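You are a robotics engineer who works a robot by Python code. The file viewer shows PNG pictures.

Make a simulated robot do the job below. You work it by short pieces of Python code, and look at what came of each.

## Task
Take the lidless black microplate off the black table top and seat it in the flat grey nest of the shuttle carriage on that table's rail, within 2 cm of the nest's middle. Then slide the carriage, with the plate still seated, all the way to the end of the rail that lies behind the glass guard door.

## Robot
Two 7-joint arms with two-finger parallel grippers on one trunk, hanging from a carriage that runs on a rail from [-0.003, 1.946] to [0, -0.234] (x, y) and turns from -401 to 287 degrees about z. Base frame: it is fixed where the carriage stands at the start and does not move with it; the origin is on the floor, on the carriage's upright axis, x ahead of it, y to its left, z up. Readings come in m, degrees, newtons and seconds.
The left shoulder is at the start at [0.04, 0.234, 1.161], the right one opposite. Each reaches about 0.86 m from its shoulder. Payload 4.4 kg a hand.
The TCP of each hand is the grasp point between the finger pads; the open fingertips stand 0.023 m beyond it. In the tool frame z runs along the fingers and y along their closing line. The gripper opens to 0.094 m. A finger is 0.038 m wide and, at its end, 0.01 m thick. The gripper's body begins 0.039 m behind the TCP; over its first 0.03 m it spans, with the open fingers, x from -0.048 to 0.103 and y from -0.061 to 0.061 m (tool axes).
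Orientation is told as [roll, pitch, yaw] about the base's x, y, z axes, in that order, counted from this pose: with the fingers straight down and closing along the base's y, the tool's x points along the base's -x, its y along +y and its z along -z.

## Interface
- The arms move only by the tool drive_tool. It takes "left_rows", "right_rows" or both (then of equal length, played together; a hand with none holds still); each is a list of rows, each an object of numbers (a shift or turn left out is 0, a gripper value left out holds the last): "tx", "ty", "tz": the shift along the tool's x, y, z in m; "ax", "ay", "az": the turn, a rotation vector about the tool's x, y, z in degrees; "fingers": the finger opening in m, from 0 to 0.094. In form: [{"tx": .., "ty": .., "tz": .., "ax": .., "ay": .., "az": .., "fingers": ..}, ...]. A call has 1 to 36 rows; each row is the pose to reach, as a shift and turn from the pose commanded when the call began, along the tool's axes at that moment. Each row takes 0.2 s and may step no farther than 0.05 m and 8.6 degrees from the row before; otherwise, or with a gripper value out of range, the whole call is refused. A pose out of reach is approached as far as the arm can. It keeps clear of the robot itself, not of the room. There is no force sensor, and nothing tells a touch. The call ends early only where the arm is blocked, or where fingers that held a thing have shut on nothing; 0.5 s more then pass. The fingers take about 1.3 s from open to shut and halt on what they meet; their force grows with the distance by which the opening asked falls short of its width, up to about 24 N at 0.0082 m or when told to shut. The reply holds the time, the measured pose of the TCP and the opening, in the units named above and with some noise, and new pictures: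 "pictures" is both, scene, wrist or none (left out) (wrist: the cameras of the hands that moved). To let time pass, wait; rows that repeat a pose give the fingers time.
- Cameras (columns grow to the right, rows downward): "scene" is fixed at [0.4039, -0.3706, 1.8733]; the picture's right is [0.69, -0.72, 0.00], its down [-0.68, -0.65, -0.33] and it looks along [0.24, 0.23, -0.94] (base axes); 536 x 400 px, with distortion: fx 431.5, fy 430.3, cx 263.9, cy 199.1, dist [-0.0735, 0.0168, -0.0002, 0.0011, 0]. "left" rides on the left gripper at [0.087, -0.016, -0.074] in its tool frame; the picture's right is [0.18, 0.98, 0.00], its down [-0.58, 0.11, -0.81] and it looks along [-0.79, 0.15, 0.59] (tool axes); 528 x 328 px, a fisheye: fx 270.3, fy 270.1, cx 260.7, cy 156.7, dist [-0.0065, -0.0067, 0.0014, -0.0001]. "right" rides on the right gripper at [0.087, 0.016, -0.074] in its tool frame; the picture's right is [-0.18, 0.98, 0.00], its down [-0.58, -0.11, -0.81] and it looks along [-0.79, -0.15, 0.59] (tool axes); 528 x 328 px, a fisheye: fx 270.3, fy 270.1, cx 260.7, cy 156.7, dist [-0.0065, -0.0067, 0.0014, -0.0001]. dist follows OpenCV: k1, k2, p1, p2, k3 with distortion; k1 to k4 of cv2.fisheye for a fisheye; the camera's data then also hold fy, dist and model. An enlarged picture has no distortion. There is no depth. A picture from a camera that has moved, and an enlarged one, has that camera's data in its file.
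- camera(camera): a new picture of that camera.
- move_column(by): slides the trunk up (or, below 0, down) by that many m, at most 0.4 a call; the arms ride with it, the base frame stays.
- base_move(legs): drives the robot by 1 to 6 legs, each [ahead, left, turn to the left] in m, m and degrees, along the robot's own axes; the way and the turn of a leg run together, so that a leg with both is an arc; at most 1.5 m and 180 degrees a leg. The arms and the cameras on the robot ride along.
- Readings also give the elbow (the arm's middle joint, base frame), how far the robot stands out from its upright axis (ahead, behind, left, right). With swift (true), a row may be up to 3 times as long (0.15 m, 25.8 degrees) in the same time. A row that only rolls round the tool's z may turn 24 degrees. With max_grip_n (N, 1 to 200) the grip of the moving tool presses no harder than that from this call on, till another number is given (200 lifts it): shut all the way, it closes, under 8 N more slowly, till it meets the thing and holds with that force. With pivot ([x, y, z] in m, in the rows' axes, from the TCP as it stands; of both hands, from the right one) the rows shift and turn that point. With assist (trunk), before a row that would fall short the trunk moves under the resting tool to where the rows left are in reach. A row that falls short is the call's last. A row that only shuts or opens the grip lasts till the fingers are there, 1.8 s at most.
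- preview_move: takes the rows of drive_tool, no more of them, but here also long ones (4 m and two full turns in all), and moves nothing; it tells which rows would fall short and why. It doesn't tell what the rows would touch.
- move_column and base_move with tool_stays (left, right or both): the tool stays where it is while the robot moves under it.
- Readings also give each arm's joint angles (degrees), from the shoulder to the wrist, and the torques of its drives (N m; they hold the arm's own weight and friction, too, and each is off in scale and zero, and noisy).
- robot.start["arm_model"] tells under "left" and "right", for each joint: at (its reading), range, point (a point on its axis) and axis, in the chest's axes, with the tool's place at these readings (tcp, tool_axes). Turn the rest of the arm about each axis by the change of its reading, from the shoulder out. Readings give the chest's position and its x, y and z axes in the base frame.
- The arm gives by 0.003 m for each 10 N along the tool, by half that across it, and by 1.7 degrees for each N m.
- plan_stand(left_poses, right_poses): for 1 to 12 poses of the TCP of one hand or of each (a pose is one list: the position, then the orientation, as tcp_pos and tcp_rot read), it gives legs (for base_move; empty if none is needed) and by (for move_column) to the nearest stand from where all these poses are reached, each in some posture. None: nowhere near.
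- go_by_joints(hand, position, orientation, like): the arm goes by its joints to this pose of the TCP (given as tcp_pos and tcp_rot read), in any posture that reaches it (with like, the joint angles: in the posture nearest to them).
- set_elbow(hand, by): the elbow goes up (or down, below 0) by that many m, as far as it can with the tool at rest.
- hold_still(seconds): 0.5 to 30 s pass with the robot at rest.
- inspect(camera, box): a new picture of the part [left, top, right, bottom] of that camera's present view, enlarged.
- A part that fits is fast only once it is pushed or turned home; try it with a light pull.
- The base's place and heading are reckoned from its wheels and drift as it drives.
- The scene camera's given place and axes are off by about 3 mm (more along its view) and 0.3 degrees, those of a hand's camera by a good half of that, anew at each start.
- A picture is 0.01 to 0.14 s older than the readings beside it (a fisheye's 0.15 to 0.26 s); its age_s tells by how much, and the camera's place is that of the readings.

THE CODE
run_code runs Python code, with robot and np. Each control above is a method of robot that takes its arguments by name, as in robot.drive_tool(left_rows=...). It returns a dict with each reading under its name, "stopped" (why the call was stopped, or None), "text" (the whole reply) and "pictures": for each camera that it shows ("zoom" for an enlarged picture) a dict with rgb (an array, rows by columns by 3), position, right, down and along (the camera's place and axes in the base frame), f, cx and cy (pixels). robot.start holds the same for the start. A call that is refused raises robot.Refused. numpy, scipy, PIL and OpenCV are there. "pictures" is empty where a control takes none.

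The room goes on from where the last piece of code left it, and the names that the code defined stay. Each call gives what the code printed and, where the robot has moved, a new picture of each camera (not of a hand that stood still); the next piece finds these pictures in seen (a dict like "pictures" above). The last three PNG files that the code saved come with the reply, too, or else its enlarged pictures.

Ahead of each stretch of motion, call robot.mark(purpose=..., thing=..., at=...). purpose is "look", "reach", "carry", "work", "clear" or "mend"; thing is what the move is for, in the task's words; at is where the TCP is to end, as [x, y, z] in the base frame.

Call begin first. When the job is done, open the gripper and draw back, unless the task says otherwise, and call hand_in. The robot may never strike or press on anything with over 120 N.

Request:
begin()

```text
The code runs in /workdir/runs/start0.
time_s: 0.0
left_tcp_pos: [0.4486, -0.0026, 1.1835]
left_tcp_rot: [0.0, 0.0, 0.0]
left_width: 0.0943
left_joint angles: [94.5, 12.7, -64.8, 98.1, 98.8, -115.2, 88.3]
left_joint torques: [20.27, -2.41, 8.5, -1.52, 0.15, 0.07, 0.17]
left_elbow: [0.4068, 0.2886, 1.2038]
right_tcp_pos: [0.35, -0.2811, 1.197]
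right_tcp_rot: [0.0, -0.1, 0.0]
right_width: 0.0941
right_joint angles: [98.9, 61.0, -61.7, 127.0, -62.8, 115.2, -106.8]
right_joint torques: [11.94, -1.71, 6.93, -3.08, 0.06, -0.04, -0.02]
right_elbow: [0.2393, -0.5492, 1.2081]
trunk travel left (down, up): [-0.298, 0.472]
robot x, y, heading: [-0.0022, 0.0005, -0.2]
stands out: [0.502, 0.094, 0.358, 0.625]
chest position: [-0.0011, -0.0009, 1.161]
chest axes: [[1.0, 0.0, 0.0], [0.0, 1.0, 0.0], [0.0, 0.0, 1.0]]
at 0 s; pictures: scene, right, left
```

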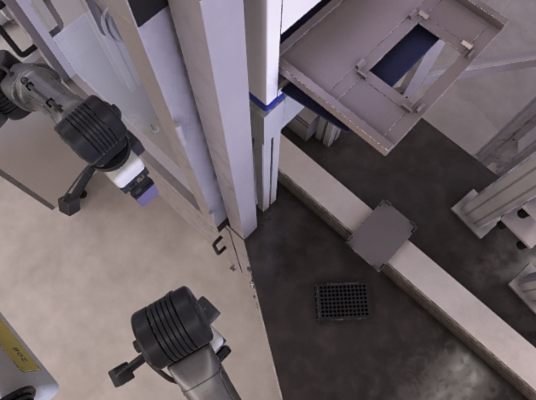

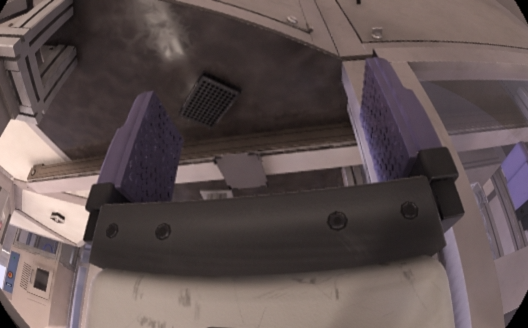

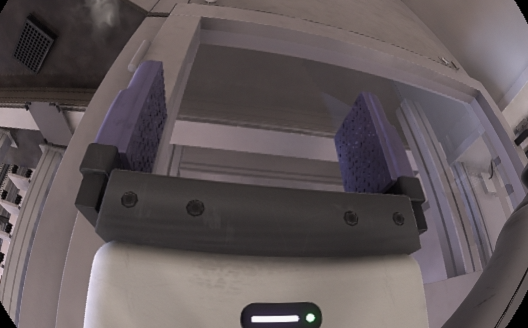

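```python
import json
s=robot.start
for k,v in s.items():
    if k not in('pictures','text'): print(k,v)
for k,p in s['pictures'].items():
    print(k,{a:b for a,b in p.items() if a!='rgb'})
from PIL import Image
def save(rgb,n,sc=1):
    im=Image.fromarray(np.asarray(rgb).astype(np.uint8))
    if sc!=1: im=im.resize((int(im.width*sc),int(im.height*sc)),Image.LANCZOS)
    im.save(n)
save(s['pictures']['scene']['rgb'],'scene.png',2.5)
save(s['pictures']['right']['rgb'],'right.png',2.5)
save(s['pictures']['left']['rgb'],'left.png',2.5)
```

```text
stopped None
time_s 0.0
left_tcp_pos [0.4486, -0.0026, 1.1835]
left_tcp_rot [0.0, 0.0, 0.0]
left_width 0.0943
left_joint angles [94.5, 12.7, -64.8, 98.1, 98.8, -115.2, 88.3]
left_joint torques [20.27, -2.41, 8.5, -1.52, 0.15, 0.07, 0.17]
left_elbow [0.4068, 0.2886, 1.2038]
right_tcp_pos [0.35, -0.2811, 1.197]
right_tcp_rot [0.0, -0.1, 0.0]
right_width 0.0941
right_joint angles [98.9, 61.0, -61.7, 127.0, -62.8, 115.2, -106.8]
right_joint torques [11.94, -1.71, 6.93, -3.08, 0.06, -0.04, -0.02]
right_elbow [0.2393, -0.5492, 1.2081]
trunk travel left (down, up) [-0.298, 0.472]
robot x, y, heading [-0.0022, 0.0005, -0.2]
stands out [0.502, 0.094, 0.358, 0.625]
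chest position [-0.0011, -0.0009, 1.161]
chest axes [[1.0, 0.0, 0.0], [0.0, 1.0, 0.0], [0.0, 0.0, 1.0]]
arm_model {'left': {'at': [94.55, 12.7, -64.8, 98.12, 98.78, -115.17, 88.33], 'range': [[-66.0, 170.0], [-23.0, 147.0], [-147.0, 147.0], [2.0, 144.0], [-164.0, 164.0], [-115.0, 115.0], [-172.0, 172.0]], 'point': [[0.04, 0.1614, 0.0], [0.04, 0.2344, 0.0], [0.1493, 0.2591, 0.0087], [0.4093, 0.2891, 0.0428], [0.4428, 0.1977, 0.0914], [0.4485, -0.0025, 0.1854], [0.4485, -0.0025, 0.1304]], 'axis': [[0.0, -1.0, 0.0], [-0.0793, 0.0, 0.9968], [-0.9725, -0.2199, -0.0774], [0.1651, -0.4154, -0.8945], [-0.0255, 0.9049, -0.4249], [-0.9996, -0.0285, -0.0006], [-0.0006, -0.0004, 1.0]], 'slides': [False, False, False, False, False, False, False], 'tcp': [0.4486, -0.0025, 0.0234], 'tool_axes': [[-1.0, 0.0006, -0.0006], [0.0006, 1.0, 0.0004], [0.0006, 0.0004, -1.0]]}, 'right': {'at': [98.94, 61.0, -61.66, 126.97, -62.79, 115.16, -106.75], 'range': [[-66.0, 170.0], [-23.0, 147.0], [-147.0, 147.0], [2.0, 144.0], [-164.0, 164.0], [-115.0, 115.0], [-172.0, 172.0]], 'point': [[0.04, -0.1614, 0.0], [0.04, -0.2343, 0.0], [0.0938, -0.3326, 0.0085], [0.2408, -0.5485, 0.0466], [0.2929, -0.4721, 0.1038], [0.3505, -0.2802, 0.1979], [0.3505, -0.2802, 0.1429]], 'axis': [[0.0, -1.0, 0.0], [0.1554, 0.0, -0.9879], [0.4789, -0.8746, 0.0753], [-0.5469, -0.2302, 0.8049], [0.2606, 0.8669, 0.4249], [-0.9576, 0.288, -0.0003], [0.0002, -0.0004, -1.0]], 'slides': [False, False, False, False, False, False, False], 'tcp': [0.3506, -0.2803, 0.0359], 'tool_axes': [[-1.0, -0.0002, -0.0002], [-0.0002, 1.0, -0.0004], [0.0002, -0.0004, -1.0]]}}
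scene {'position': array([ 0.4039, -0.3706,  1.8733]), 'right': array([ 0.6914, -0.7225,  0.    ]), 'down': array([-0.6817, -0.6524, -0.3313]), 'along': array([ 0.2393,  0.229 , -0.9435]), 'f': 431.5, 'cx': 263.9, 'cy': 199.1, 'fy': 430.3, 'dist': array([-0.0735,  0.0168, -0.0002,  0.0011,  0.    ]), 'model': 'radial', 'age_s': 0.107}
right {'position': array([ 0.2638, -0.2638,  1.2708]), 'right': array([1.838e-01, 9.829e-01, 7.000e-04]), 'down': array([ 0.5802, -0.1091,  0.8072]), 'along': array([ 0.7935, -0.1479, -0.5904]), 'f': 270.3, 'cx': 260.7, 'cy': 156.7, 'fy': 270.1, 'dist': array([-0.0065, -0.0067,  0.0014, -0.0001]), 'model': 'fisheye', 'age_s': 0.206}
left {'position': array([ 0.362 , -0.0182,  1.2594]), 'right': array([-0.1839,  0.9829, -0.    ]), 'down': array([0.5814, 0.1088, 0.8063]), 'along': array([ 0.7926,  0.1483, -0.5914]), 'f': 270.3, 'cx': 260.7, 'cy': 156.7, 'fy': 270.1, 'dist': array([-0.0065, -0.0067,  0.0014, -0.0001]), 'model': 'fisheye', 'age_s': 0.17}
at 0 s; pictures: scene.png, right.png, left.png
```

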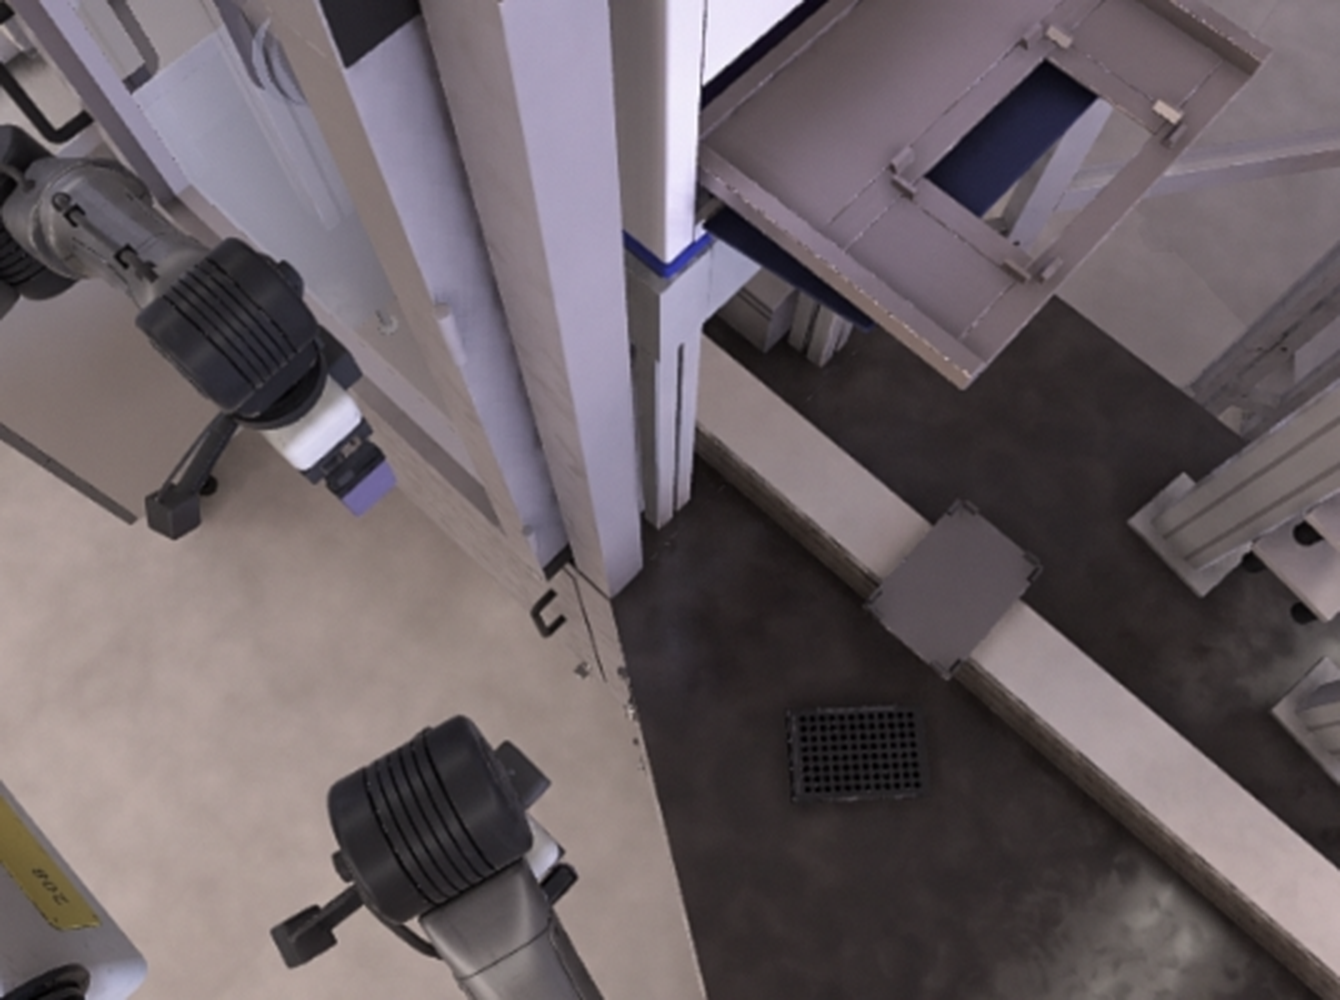

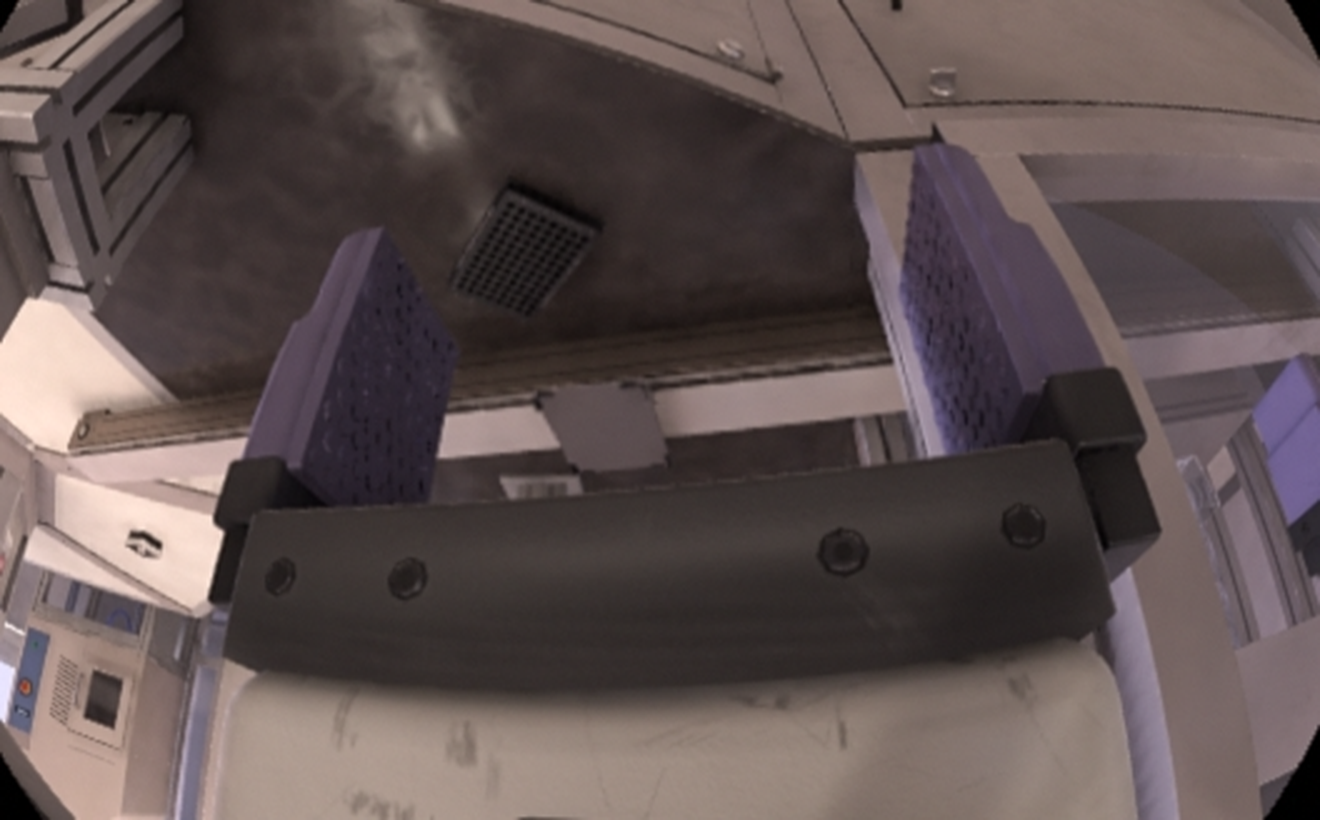

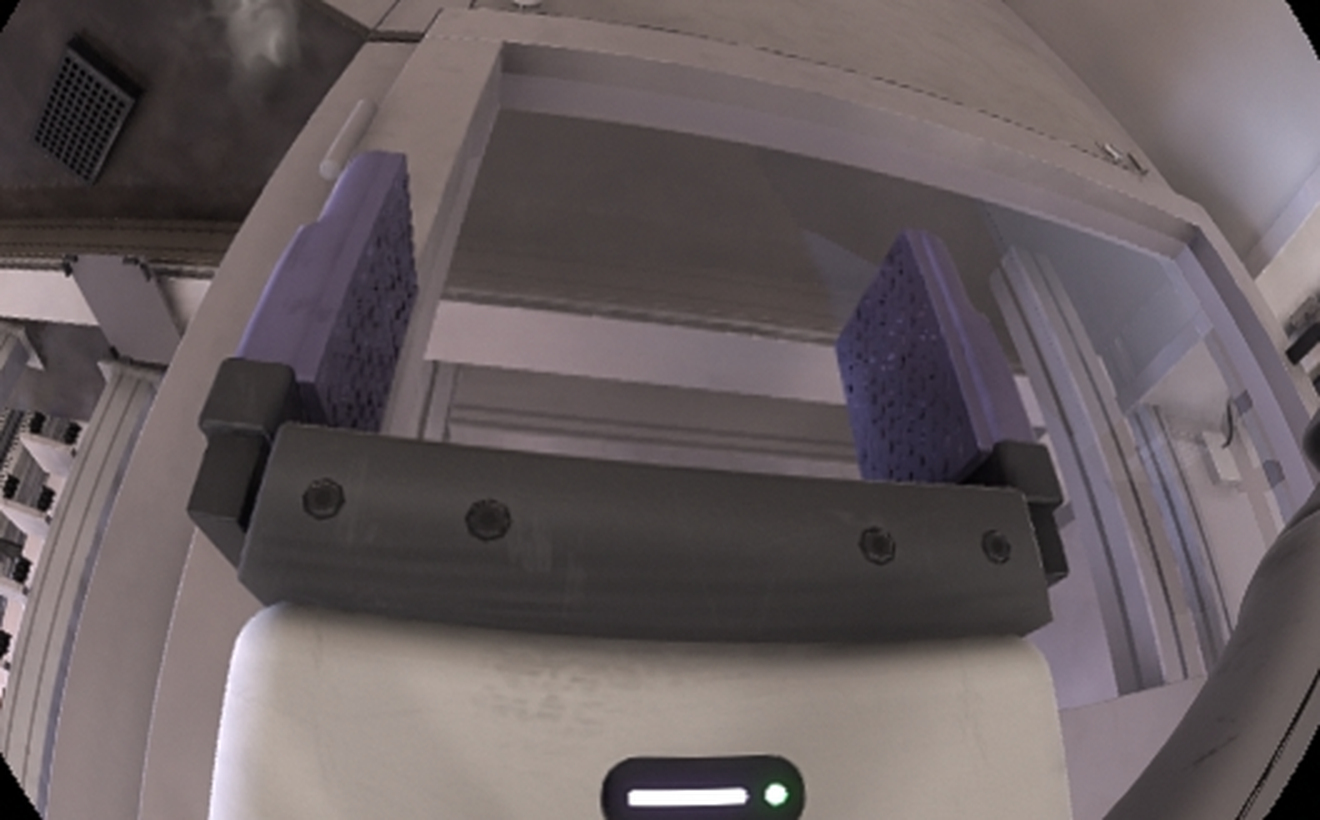

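```python
Z={}
def zoom(cam,box,name):
    r=robot.inspect(camera=cam,box=box)
    p=r['pictures']['zoom']; Z[name]=p
    save(p['rgb'],name+'.png')
    print(name,p['rgb'].shape,{a:b for a,b in p.items() if a!='rgb'})
    return p
zoom('scene',[300,265,390,335],'s_plate')
zoom('scene',[335,190,430,280],'s_nest')
zoom('right',[160,55,290,200],'r_pn')
```

```text
s_plate (396, 536, 3) {'position': array([ 0.4039, -0.3706,  1.8733]), 'right': array([ 0.6914, -0.7225,  0.    ]), 'down': array([-0.6817, -0.6524, -0.3313]), 'along': array([ 0.2393,  0.229 , -0.9435]), 'f': 2375.4, 'cx': -182.9, 'cy': -364.6, 'age_s': 0.107}
s_nest (396, 536, 3) {'position': array([ 0.4039, -0.3706,  1.8733]), 'right': array([ 0.6914, -0.7225,  0.    ]), 'down': array([-0.6817, -0.6524, -0.3313]), 'along': array([ 0.2393,  0.229 , -0.9435]), 'f': 1869.5, 'cx': -250.6, 'cy': 39.6, 'age_s': 0.107}
r_pn (528, 528, 3) {'position': array([ 0.2638, -0.2638,  1.2708]), 'right': array([1.838e-01, 9.829e-01, 7.000e-04]), 'down': array([ 0.5802, -0.1091,  0.8072]), 'along': array([ 0.7935, -0.1479, -0.5904]), 'f': 899.0, 'cx': 397.9, 'cy': 374.9, 'age_s': 0.206}
at 0 s; pictures: s_plate.png, s_nest.png, r_pn.png
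```

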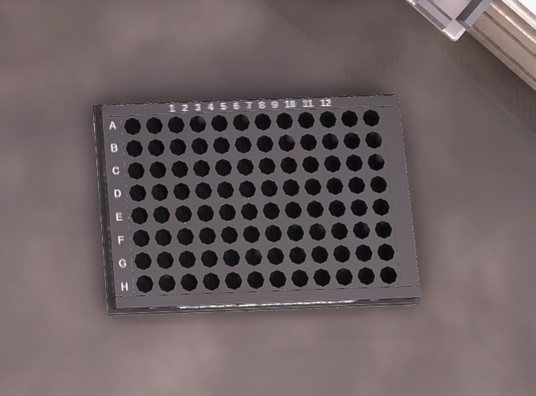

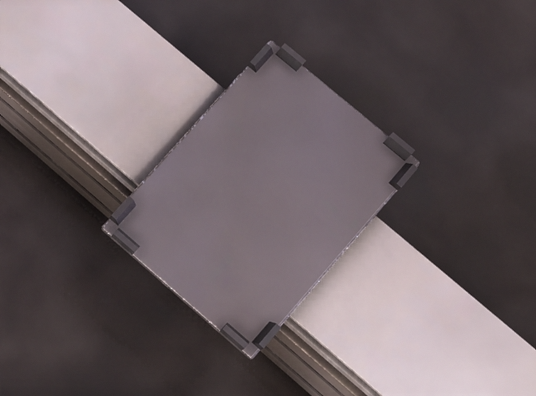

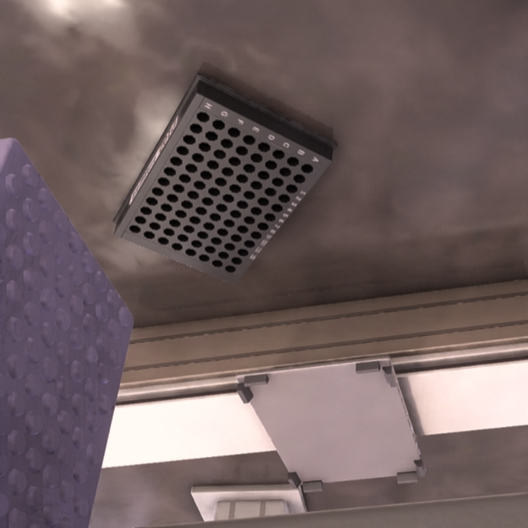

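```python
zoom('right',[175,65,250,135],'r_plate')
zoom('right',[205,135,280,205],'r_nest')
zoom('left',[0,5,75,80],'l_plate')
for n in ['r_plate','r_nest','l_plate']: save(Z[n]['rgb'],n+'.png',2)
```

```text
r_plate (528, 528, 3) {'position': array([ 0.2638, -0.2638,  1.2708]), 'right': array([1.838e-01, 9.829e-01, 7.000e-04]), 'down': array([ 0.5802, -0.1091,  0.8072]), 'along': array([ 0.7935, -0.1479, -0.5904]), 'f': 1741.7, 'cx': 596.6, 'cy': 653.4, 'age_s': 0.206}
r_nest (528, 528, 3) {'position': array([ 0.2638, -0.2638,  1.2708]), 'right': array([1.838e-01, 9.829e-01, 7.000e-04]), 'down': array([ 0.5802, -0.1091,  0.8072]), 'along': array([ 0.7935, -0.1479, -0.5904]), 'f': 1861.4, 'cx': 393.5, 'cy': 169.0, 'age_s': 0.206}
l_plate (528, 528, 3) {'position': array([ 0.362 , -0.0182,  1.2594]), 'right': array([-0.1839,  0.9829, -0.    ]), 'down': array([0.5814, 0.1088, 0.8063]), 'along': array([ 0.7926,  0.1483, -0.5914]), 'f': 295.0, 'cx': 632.3, 'cy': 632.3, 'age_s': 0.17}
at 0 s; pictures: r_plate.png, r_nest.png, l_plate.png
```

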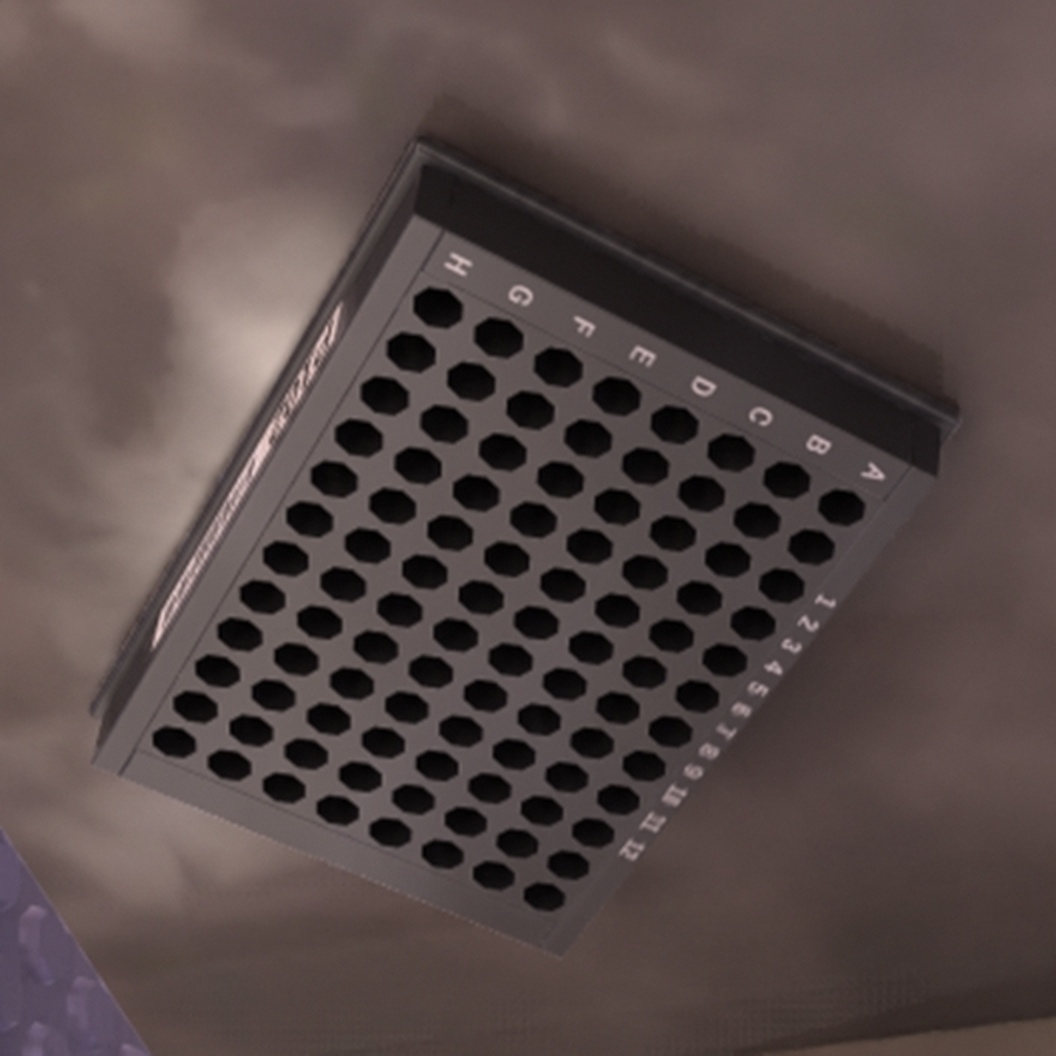

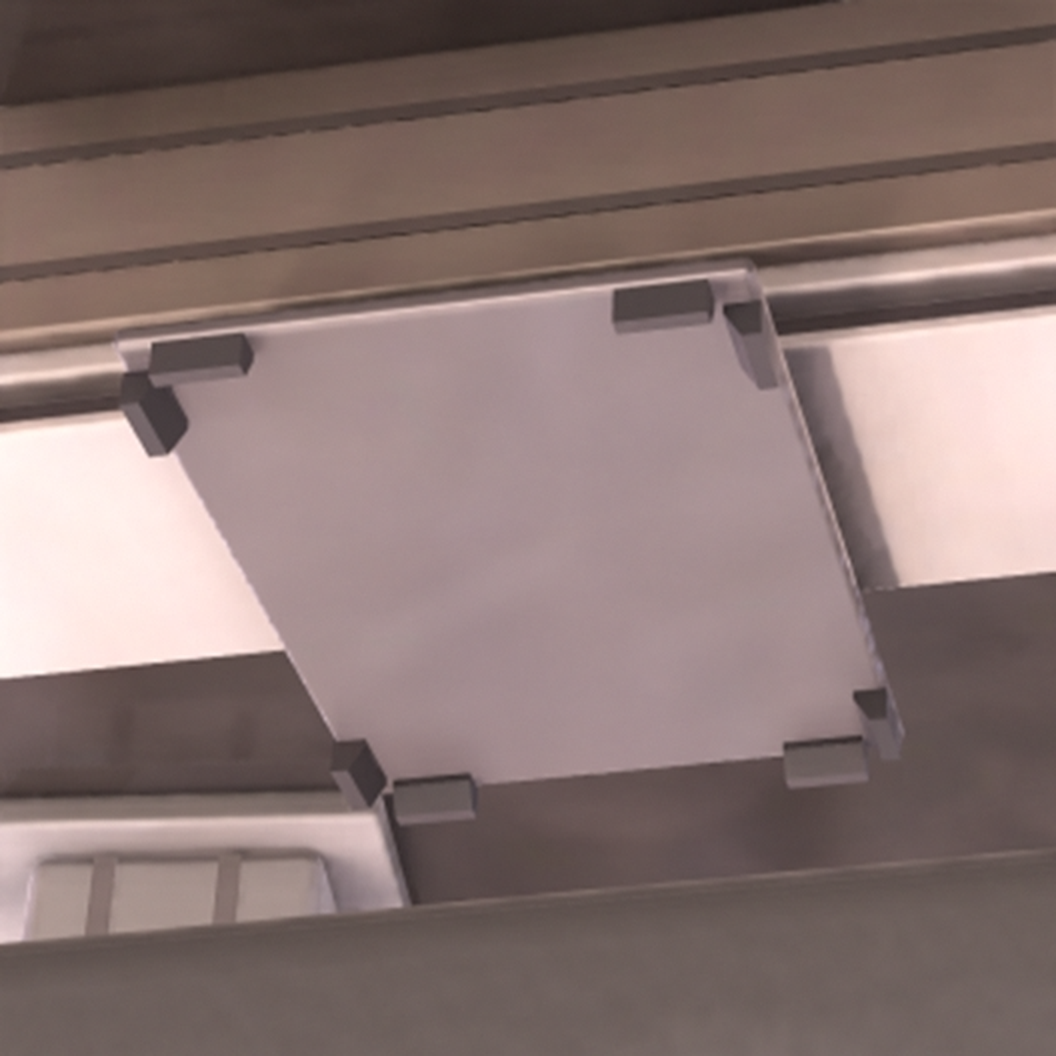

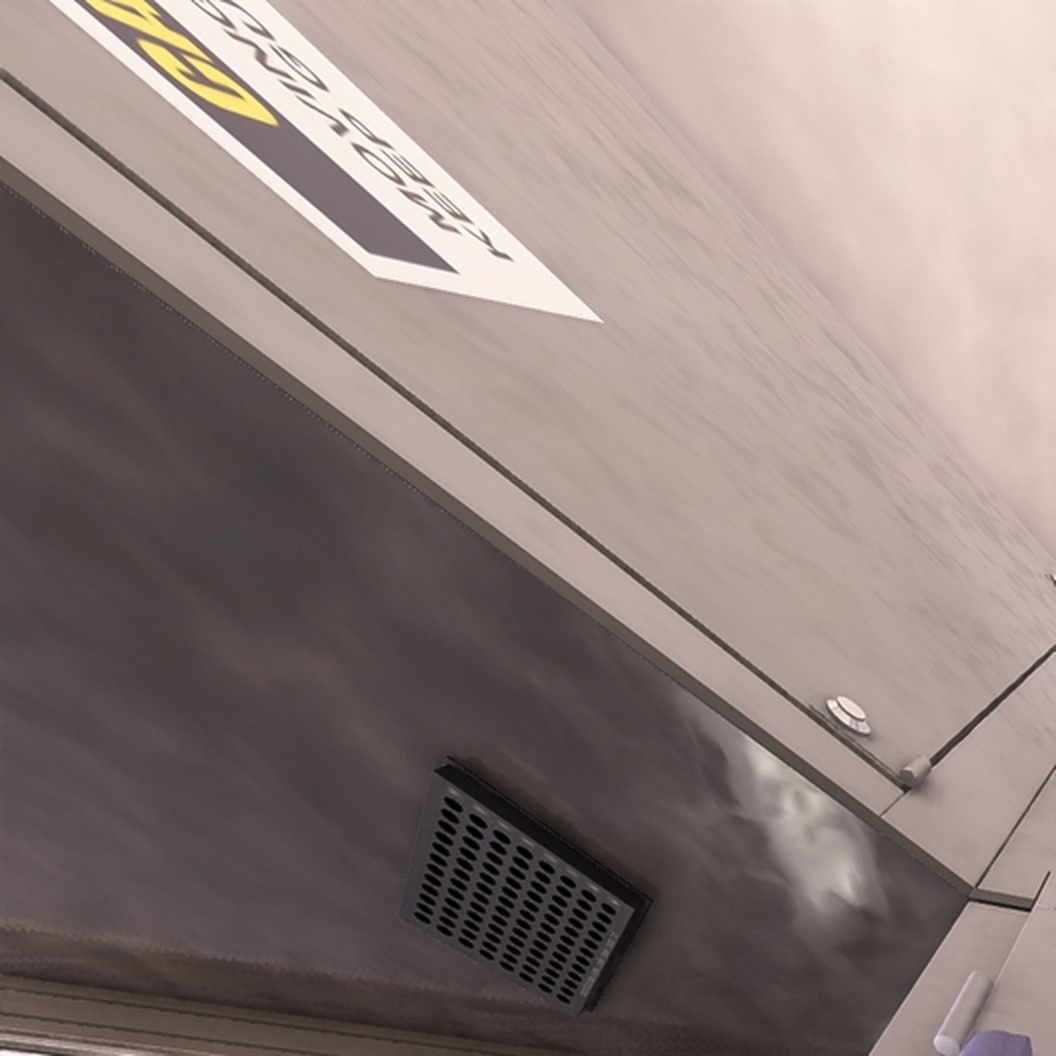

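```python
zoom('left',[15,85,90,160],'l_nest')
for n in ['l_nest','s_nest','s_plate']: save(Z[n]['rgb'],n+'.png',2)
```

```text
l_nest (528, 528, 3) {'position': array([ 0.362 , -0.0182,  1.2594]), 'right': array([-0.1839,  0.9829, -0.    ]), 'down': array([0.5814, 0.1088, 0.8063]), 'along': array([ 0.7926,  0.1483, -0.5914]), 'f': 841.1, 'cx': 1146.0, 'cy': 423.9, 'age_s': 0.17}
at 0 s; pictures: l_nest.png, s_nest.png, s_plate.png
```

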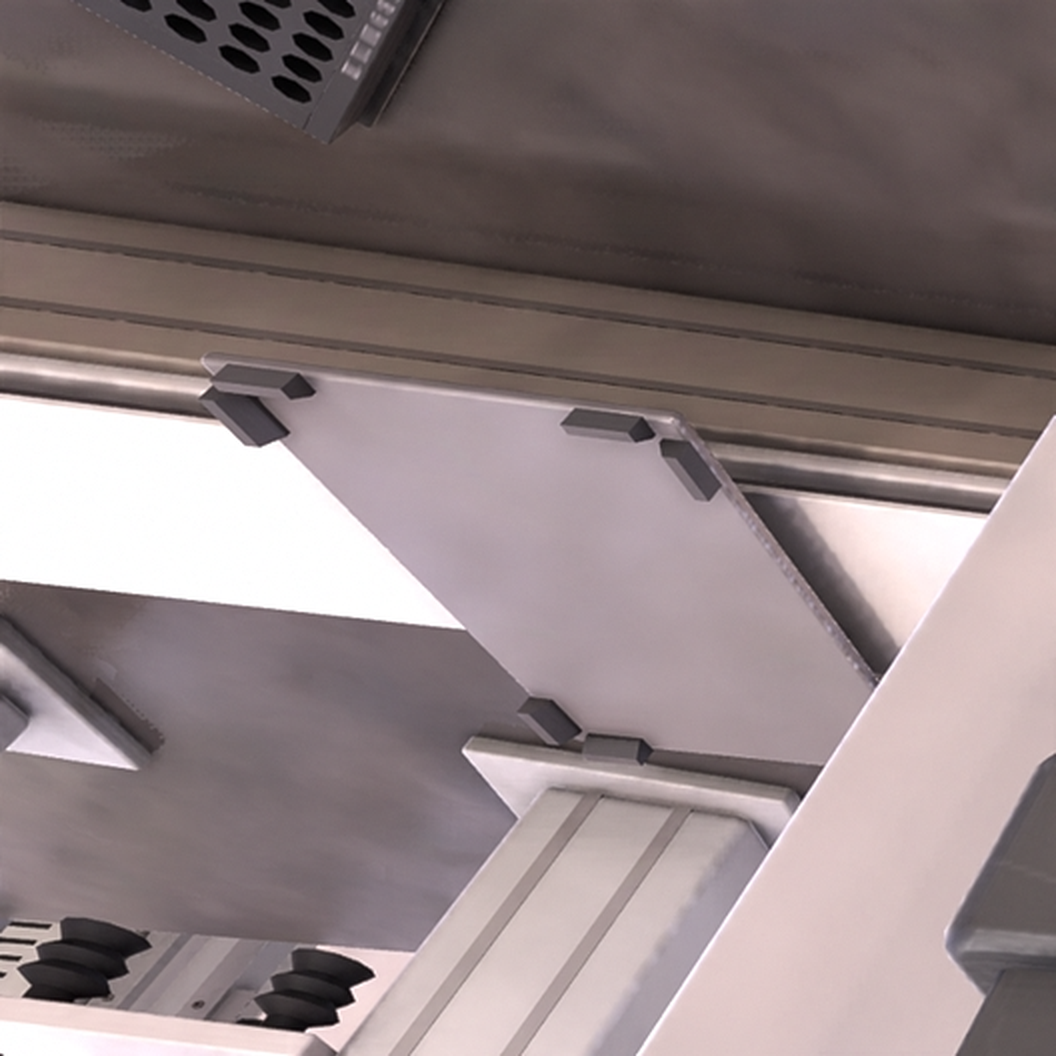

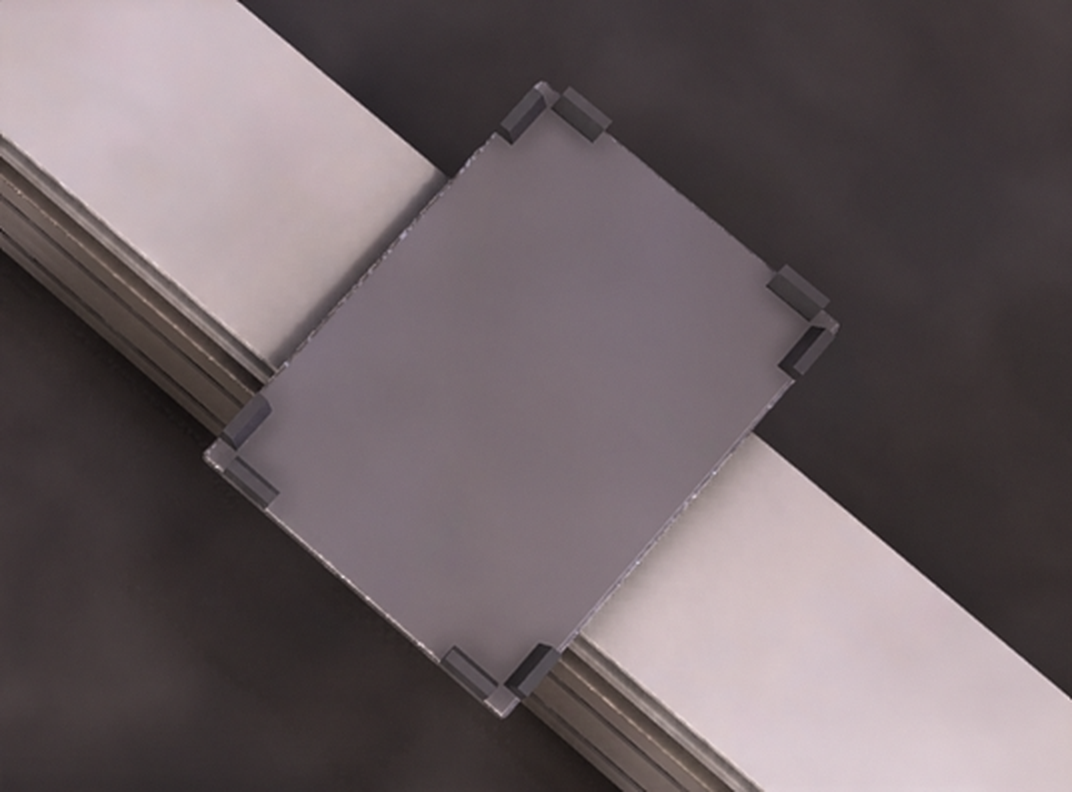

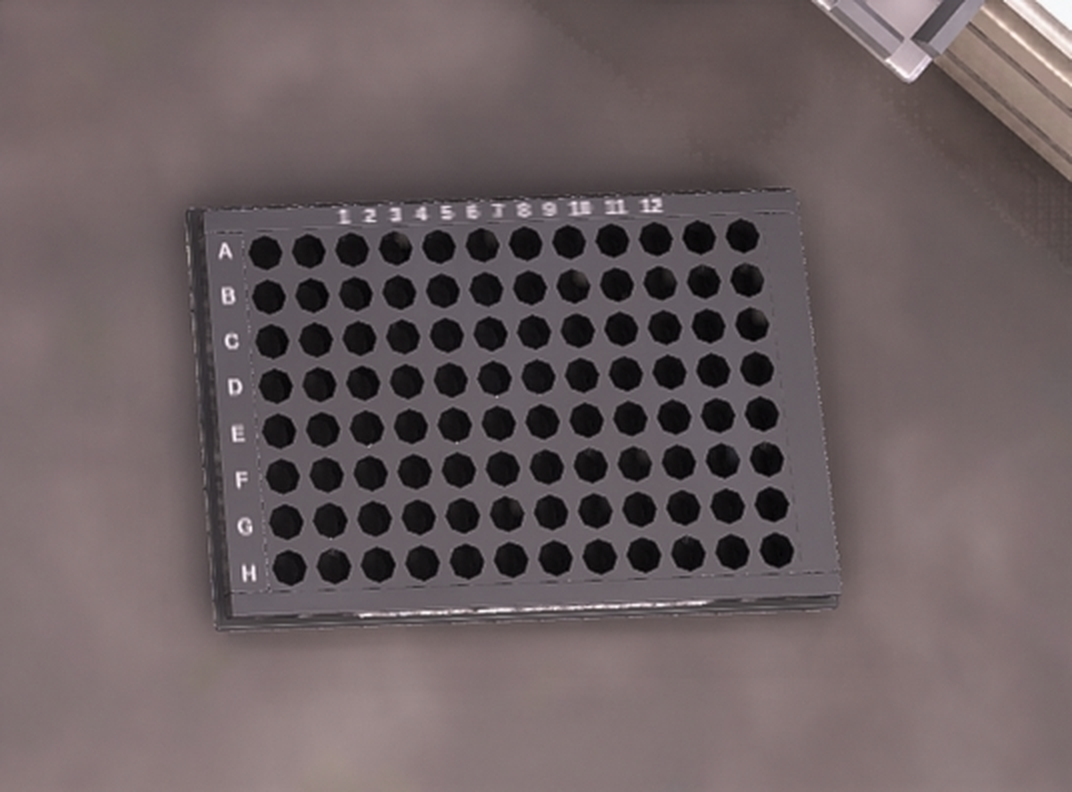

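```python
import cv2
np.set_printoptions(precision=4,suppress=True,linewidth=160)
def ray(p,u,v,sc=1):
    u=(u+0.5)/sc-0.5; v=(v+0.5)/sc-0.5
    K=np.array([[p['f'],0,p['cx']],[0,p.get('fy',p['f']),p['cy']],[0,0,1.]])
    m=p.get('model')
    pt=np.array([[[u,v]]],float)
    if m=='fisheye':
        xd=(u-p['cx'])/p['f']; yd=(v-p['cy'])/p['fy']; td=np.hypot(xd,yd); k=p['dist']; t=td
        for i in range(20): t=td/(1+k[0]*t**2+k[1]*t**4+k[2]*t**6+k[3]*t**8)
        d=np.array([xd/td*np.sin(t),yd/td*np.sin(t),np.cos(t)])
    elif m=='radial':
        x,y=cv2.undistortPoints(pt,K,np.array(p['dist']))[0,0]; d=np.array([x,y,1])
    else: d=np.array([(u-p['cx'])/p['f'],(v-p['cy'])/p['f'],1])
    w=d[0]*np.array(p['right'])+d[1]*np.array(p['down'])+d[2]*np.array(p['along'])
    return np.array(p['position'],float),w/np.linalg.norm(w)
def proj(p,X,sc=1):
    X=np.atleast_2d(X)-np.array(p['position'])
    c=np.stack([X@p['right'],X@p['down'],X@p['along']],1)
    m=p.get('model')
    if m=='fisheye':
        r=np.hypot(c[:,0],c[:,1]); t=np.arctan2(r,c[:,2]);k=p['dist']
        td=t*(1+k[0]*t**2+k[1]*t**4+k[2]*t**6+k[3]*t**8)
        x=c[:,0]/r*td;y=c[:,1]/r*td
    else:
        x=c[:,0]/c[:,2];y=c[:,1]/c[:,2]
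        if m=='radial':
            k1,k2,p1,p2,k3=p['dist'];r2=x*x+y*y;g=1+k1*r2+k2*r2**2+k3*r2**3
            x,y=x*g+2*p1*x*y+p2*(r2+2*x*x),y*g+p1*(r2+2*y*y)+2*p2*x*y
    uv=np.stack([x*p['f']+p['cx'],y*p.get('fy',p['f'])+p['cy']],1)
    return (uv+0.5)*sc-0.5
def tri(*rays):
    A=np.zeros((3,3));b=np.zeros(3)
    for o,d in rays:
        M=np.eye(3)-np.outer(d,d);A+=M;b+=M@o
    X=np.linalg.solve(A,b)
    return X,np.array([np.linalg.norm(np.cross(X-o,d)) for o,d in rays])
def onz(r,z):
    o,d=r;return o+d*(z-o[2])/d[2]
def onx(r,x):
    o,d=r;return o+d*(x-o[0])/d[0]
def ony(r,y):
    o,d=r;return o+d*(y-o[1])/d[1]
W={'A1':((265,252),(841,507),(609,910)),'A12':((742,236),(544,897),(565,996)),'H1':((289,568),(437,307),(453,805)),'H12':((776,550),(174,742),(422,918))}
PW={}
for k,(a,b,c) in W.items():
    PW[k]=tri(ray(Z['s_plate'],*a,2),ray(Z['r_plate'],*b,2))[0]
    print(k,tri(ray(Z['s_plate'],*a,2),ray(Z['r_plate'],*b,2)),tri(ray(Z['s_plate'],*a,2),ray(Z['r_plate'],*b,2),ray(Z['l_plate'],*c,2)))
print(np.linalg.norm(PW['A1']-PW['A12']),np.linalg.norm(PW['A1']-PW['H1']))
print(np.mean(list(PW.values()),0))
d=PW['A12']-PW['A1']+PW['H12']-PW['H1'];print(np.degrees(np.arctan2(d[1],d[0])))
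N={'near_r':((503,715),(115,341),(203,362)),'near_l':((205,455),(752,268),(676,420)),'far_l':((542,82),(901,745),None)}
for k,(a,b,c) in N.items():
    rs=[ray(Z['s_nest'],*a,2),ray(Z['r_nest'],*b,2)]+([ray(Z['l_nest'],*c,2)] if c else [])
    print(k,tri(*rs))
```

```text
A1 (array([ 0.5902, -0.3743,  0.8775]), array([0.0024, 0.0024])) (array([ 0.5898, -0.3743,  0.8791]), array([0.0024, 0.0026, 0.0007]))
A12 (array([ 0.6605, -0.4437,  0.8785]), array([0.0027, 0.0027])) (array([ 0.6603, -0.4438,  0.8776]), array([0.003 , 0.0025, 0.0012]))
H1 (array([ 0.5455, -0.4194,  0.878 ]), array([0.0024, 0.0024])) (array([ 0.5455, -0.4193,  0.8792]), array([0.0023, 0.0027, 0.0009]))
H12 (array([ 0.616 , -0.4886,  0.8788]), array([0.0027, 0.0027])) (array([ 0.6159, -0.4885,  0.8795]), array([0.0027, 0.0028, 0.0003]))
0.09879153813601563 0.063457506891509
[ 0.6031 -0.4315  0.8782]
-44.511010216386055
near_r (array([ 0.6907, -0.4436,  0.9413]), array([0.0027, 0.0027, 0.0004]))
near_l (array([ 0.6904, -0.3468,  0.941 ]), array([0.0024, 0.0019, 0.0006]))
far_l (array([ 0.8291, -0.3463,  0.9423]), array([0.0026, 0.0026]))
at 0 s; pictures: none, as the robot has not moved
```

```python
zoom('left',[330,60,500,230],'l_end')
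zoom('left',[150,20,380,200],'l_mid')
zoom('right',[330,30,528,260],'r_door')
for n in ['l_end','l_mid','r_door']: save(Z[n]['rgb'],n+'.png',2)
```

```text
l_end (528, 528, 3) {'position': array([ 0.362 , -0.0182,  1.2594]), 'right': array([-0.1839,  0.9829, -0.    ]), 'down': array([0.5814, 0.1088, 0.8063]), 'along': array([ 0.7926,  0.1483, -0.5914]), 'f': 490.2, 'cx': -129.0, 'cy': 299.3, 'age_s': 0.17}
l_mid (528, 528, 3) {'position': array([ 0.362 , -0.0182,  1.2594]), 'right': array([-0.1839,  0.9829, -0.    ]), 'down': array([0.5814, 0.1088, 0.8063]), 'along': array([ 0.7926,  0.1483, -0.5914]), 'f': 524.1, 'cx': 252.5, 'cy': 376.2, 'age_s': 0.17}
r_door (528, 528, 3) {'position': array([ 0.2638, -0.2638,  1.2708]), 'right': array([0.1838, 0.9829, 0.0007]), 'down': array([ 0.5802, -0.1091,  0.8072]), 'along': array([ 0.7935, -0.1479, -0.5904]), 'f': 336.8, 'cx': -88.7, 'cy': 297.5, 'age_s': 0.206}
at 0 s; pictures: l_end.png, l_mid.png, r_door.png
```

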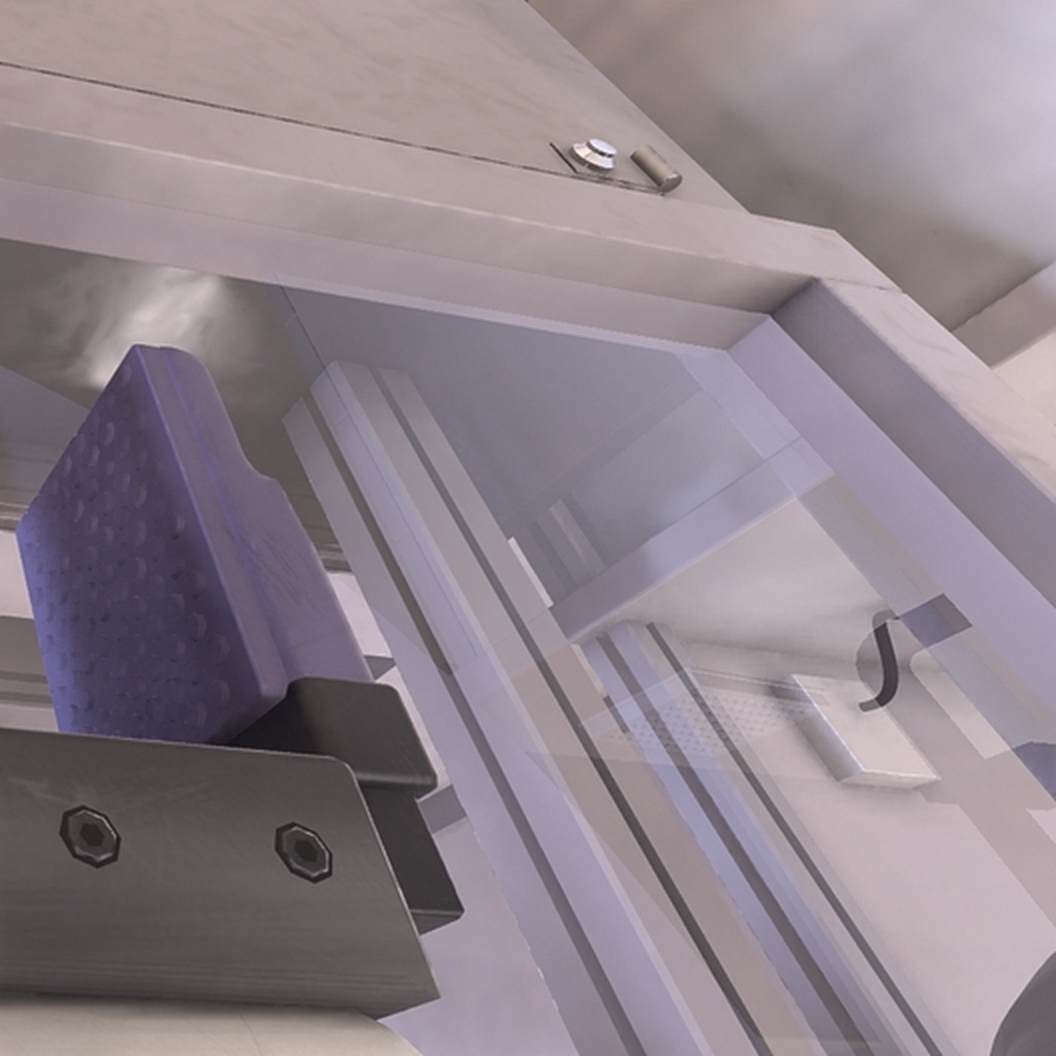

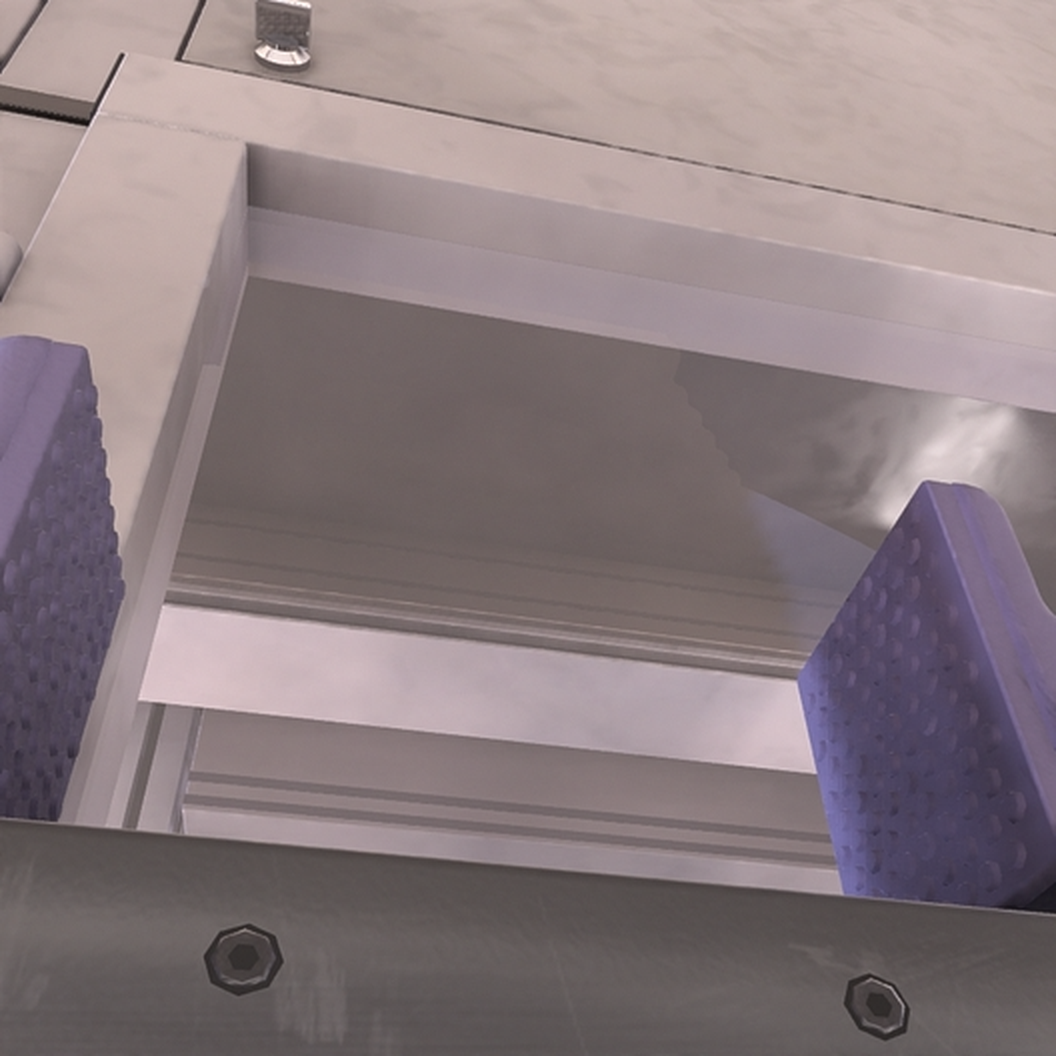

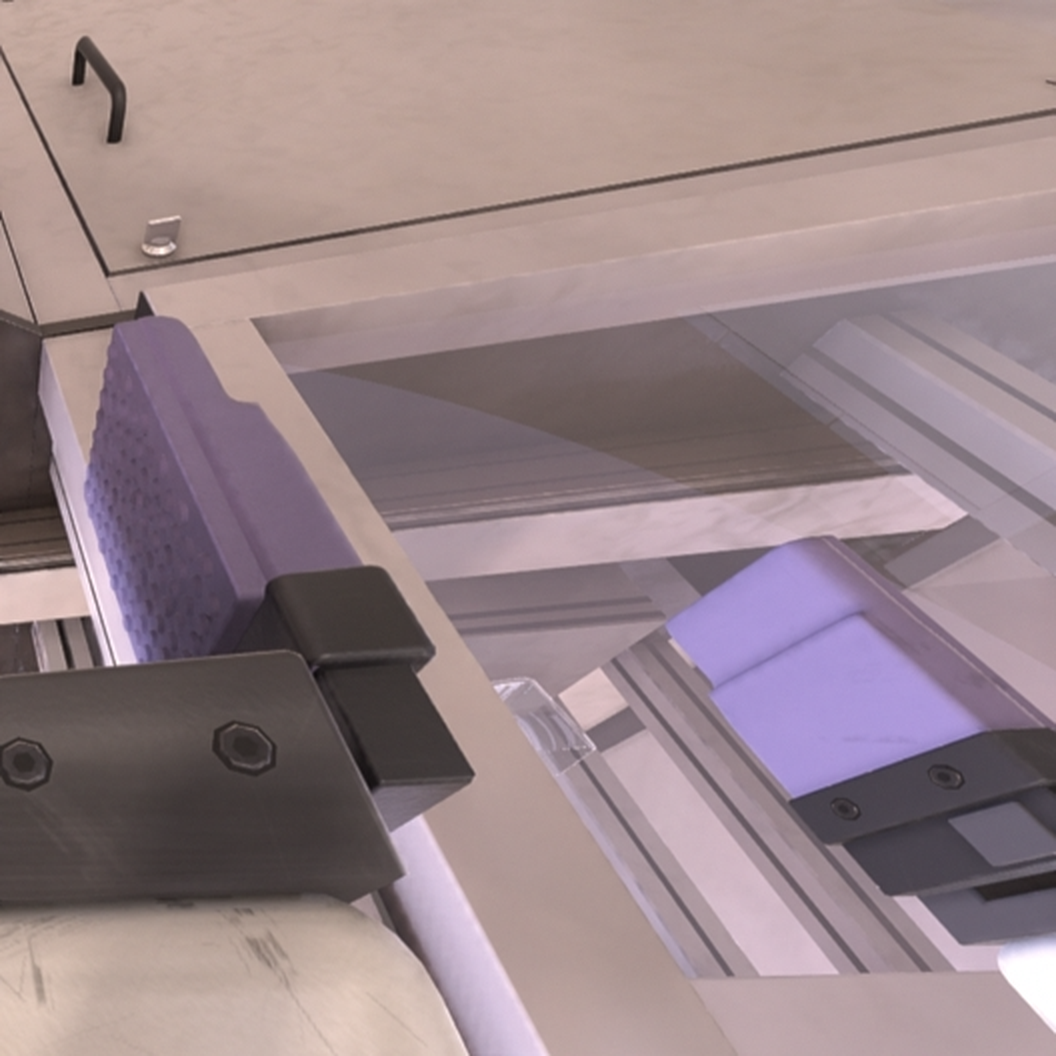

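```python
zoom('scene',[0,0,220,165],'s_a')
zoom('scene',[150,90,370,290],'s_b')
zoom('scene',[230,0,536,200],'s_c')
for n in ['s_a','s_b','s_c']: save(Z[n]['rgb'],n+'.png',2)
```

```text
s_a (396, 536, 3) {'position': array([ 0.4039, -0.3706,  1.8733]), 'right': array([ 0.6914, -0.7225,  0.    ]), 'down': array([-0.6817, -0.6524, -0.3313]), 'along': array([ 0.2393,  0.229 , -0.9435]), 'f': 981.3, 'cx': 631.3, 'cy': 473.4, 'age_s': 0.107}
s_b (396, 536, 3) {'position': array([ 0.4039, -0.3706,  1.8733]), 'right': array([ 0.6914, -0.7225,  0.    ]), 'down': array([-0.6817, -0.6524, -0.3313]), 'along': array([ 0.2393,  0.229 , -0.9435]), 'f': 843.1, 'cx': 275.9, 'cy': 215.8, 'age_s': 0.107}
s_c (396, 536, 3) {'position': array([ 0.4039, -0.3706,  1.8733]), 'right': array([ 0.6914, -0.7225,  0.    ]), 'down': array([-0.6817, -0.6524, -0.3313]), 'along': array([ 0.2393,  0.229 , -0.9435]), 'f': 728.4, 'cx': 58.2, 'cy': 358.5, 'age_s': 0.107}
at 0 s; pictures: s_a.png, s_b.png, s_c.png
```

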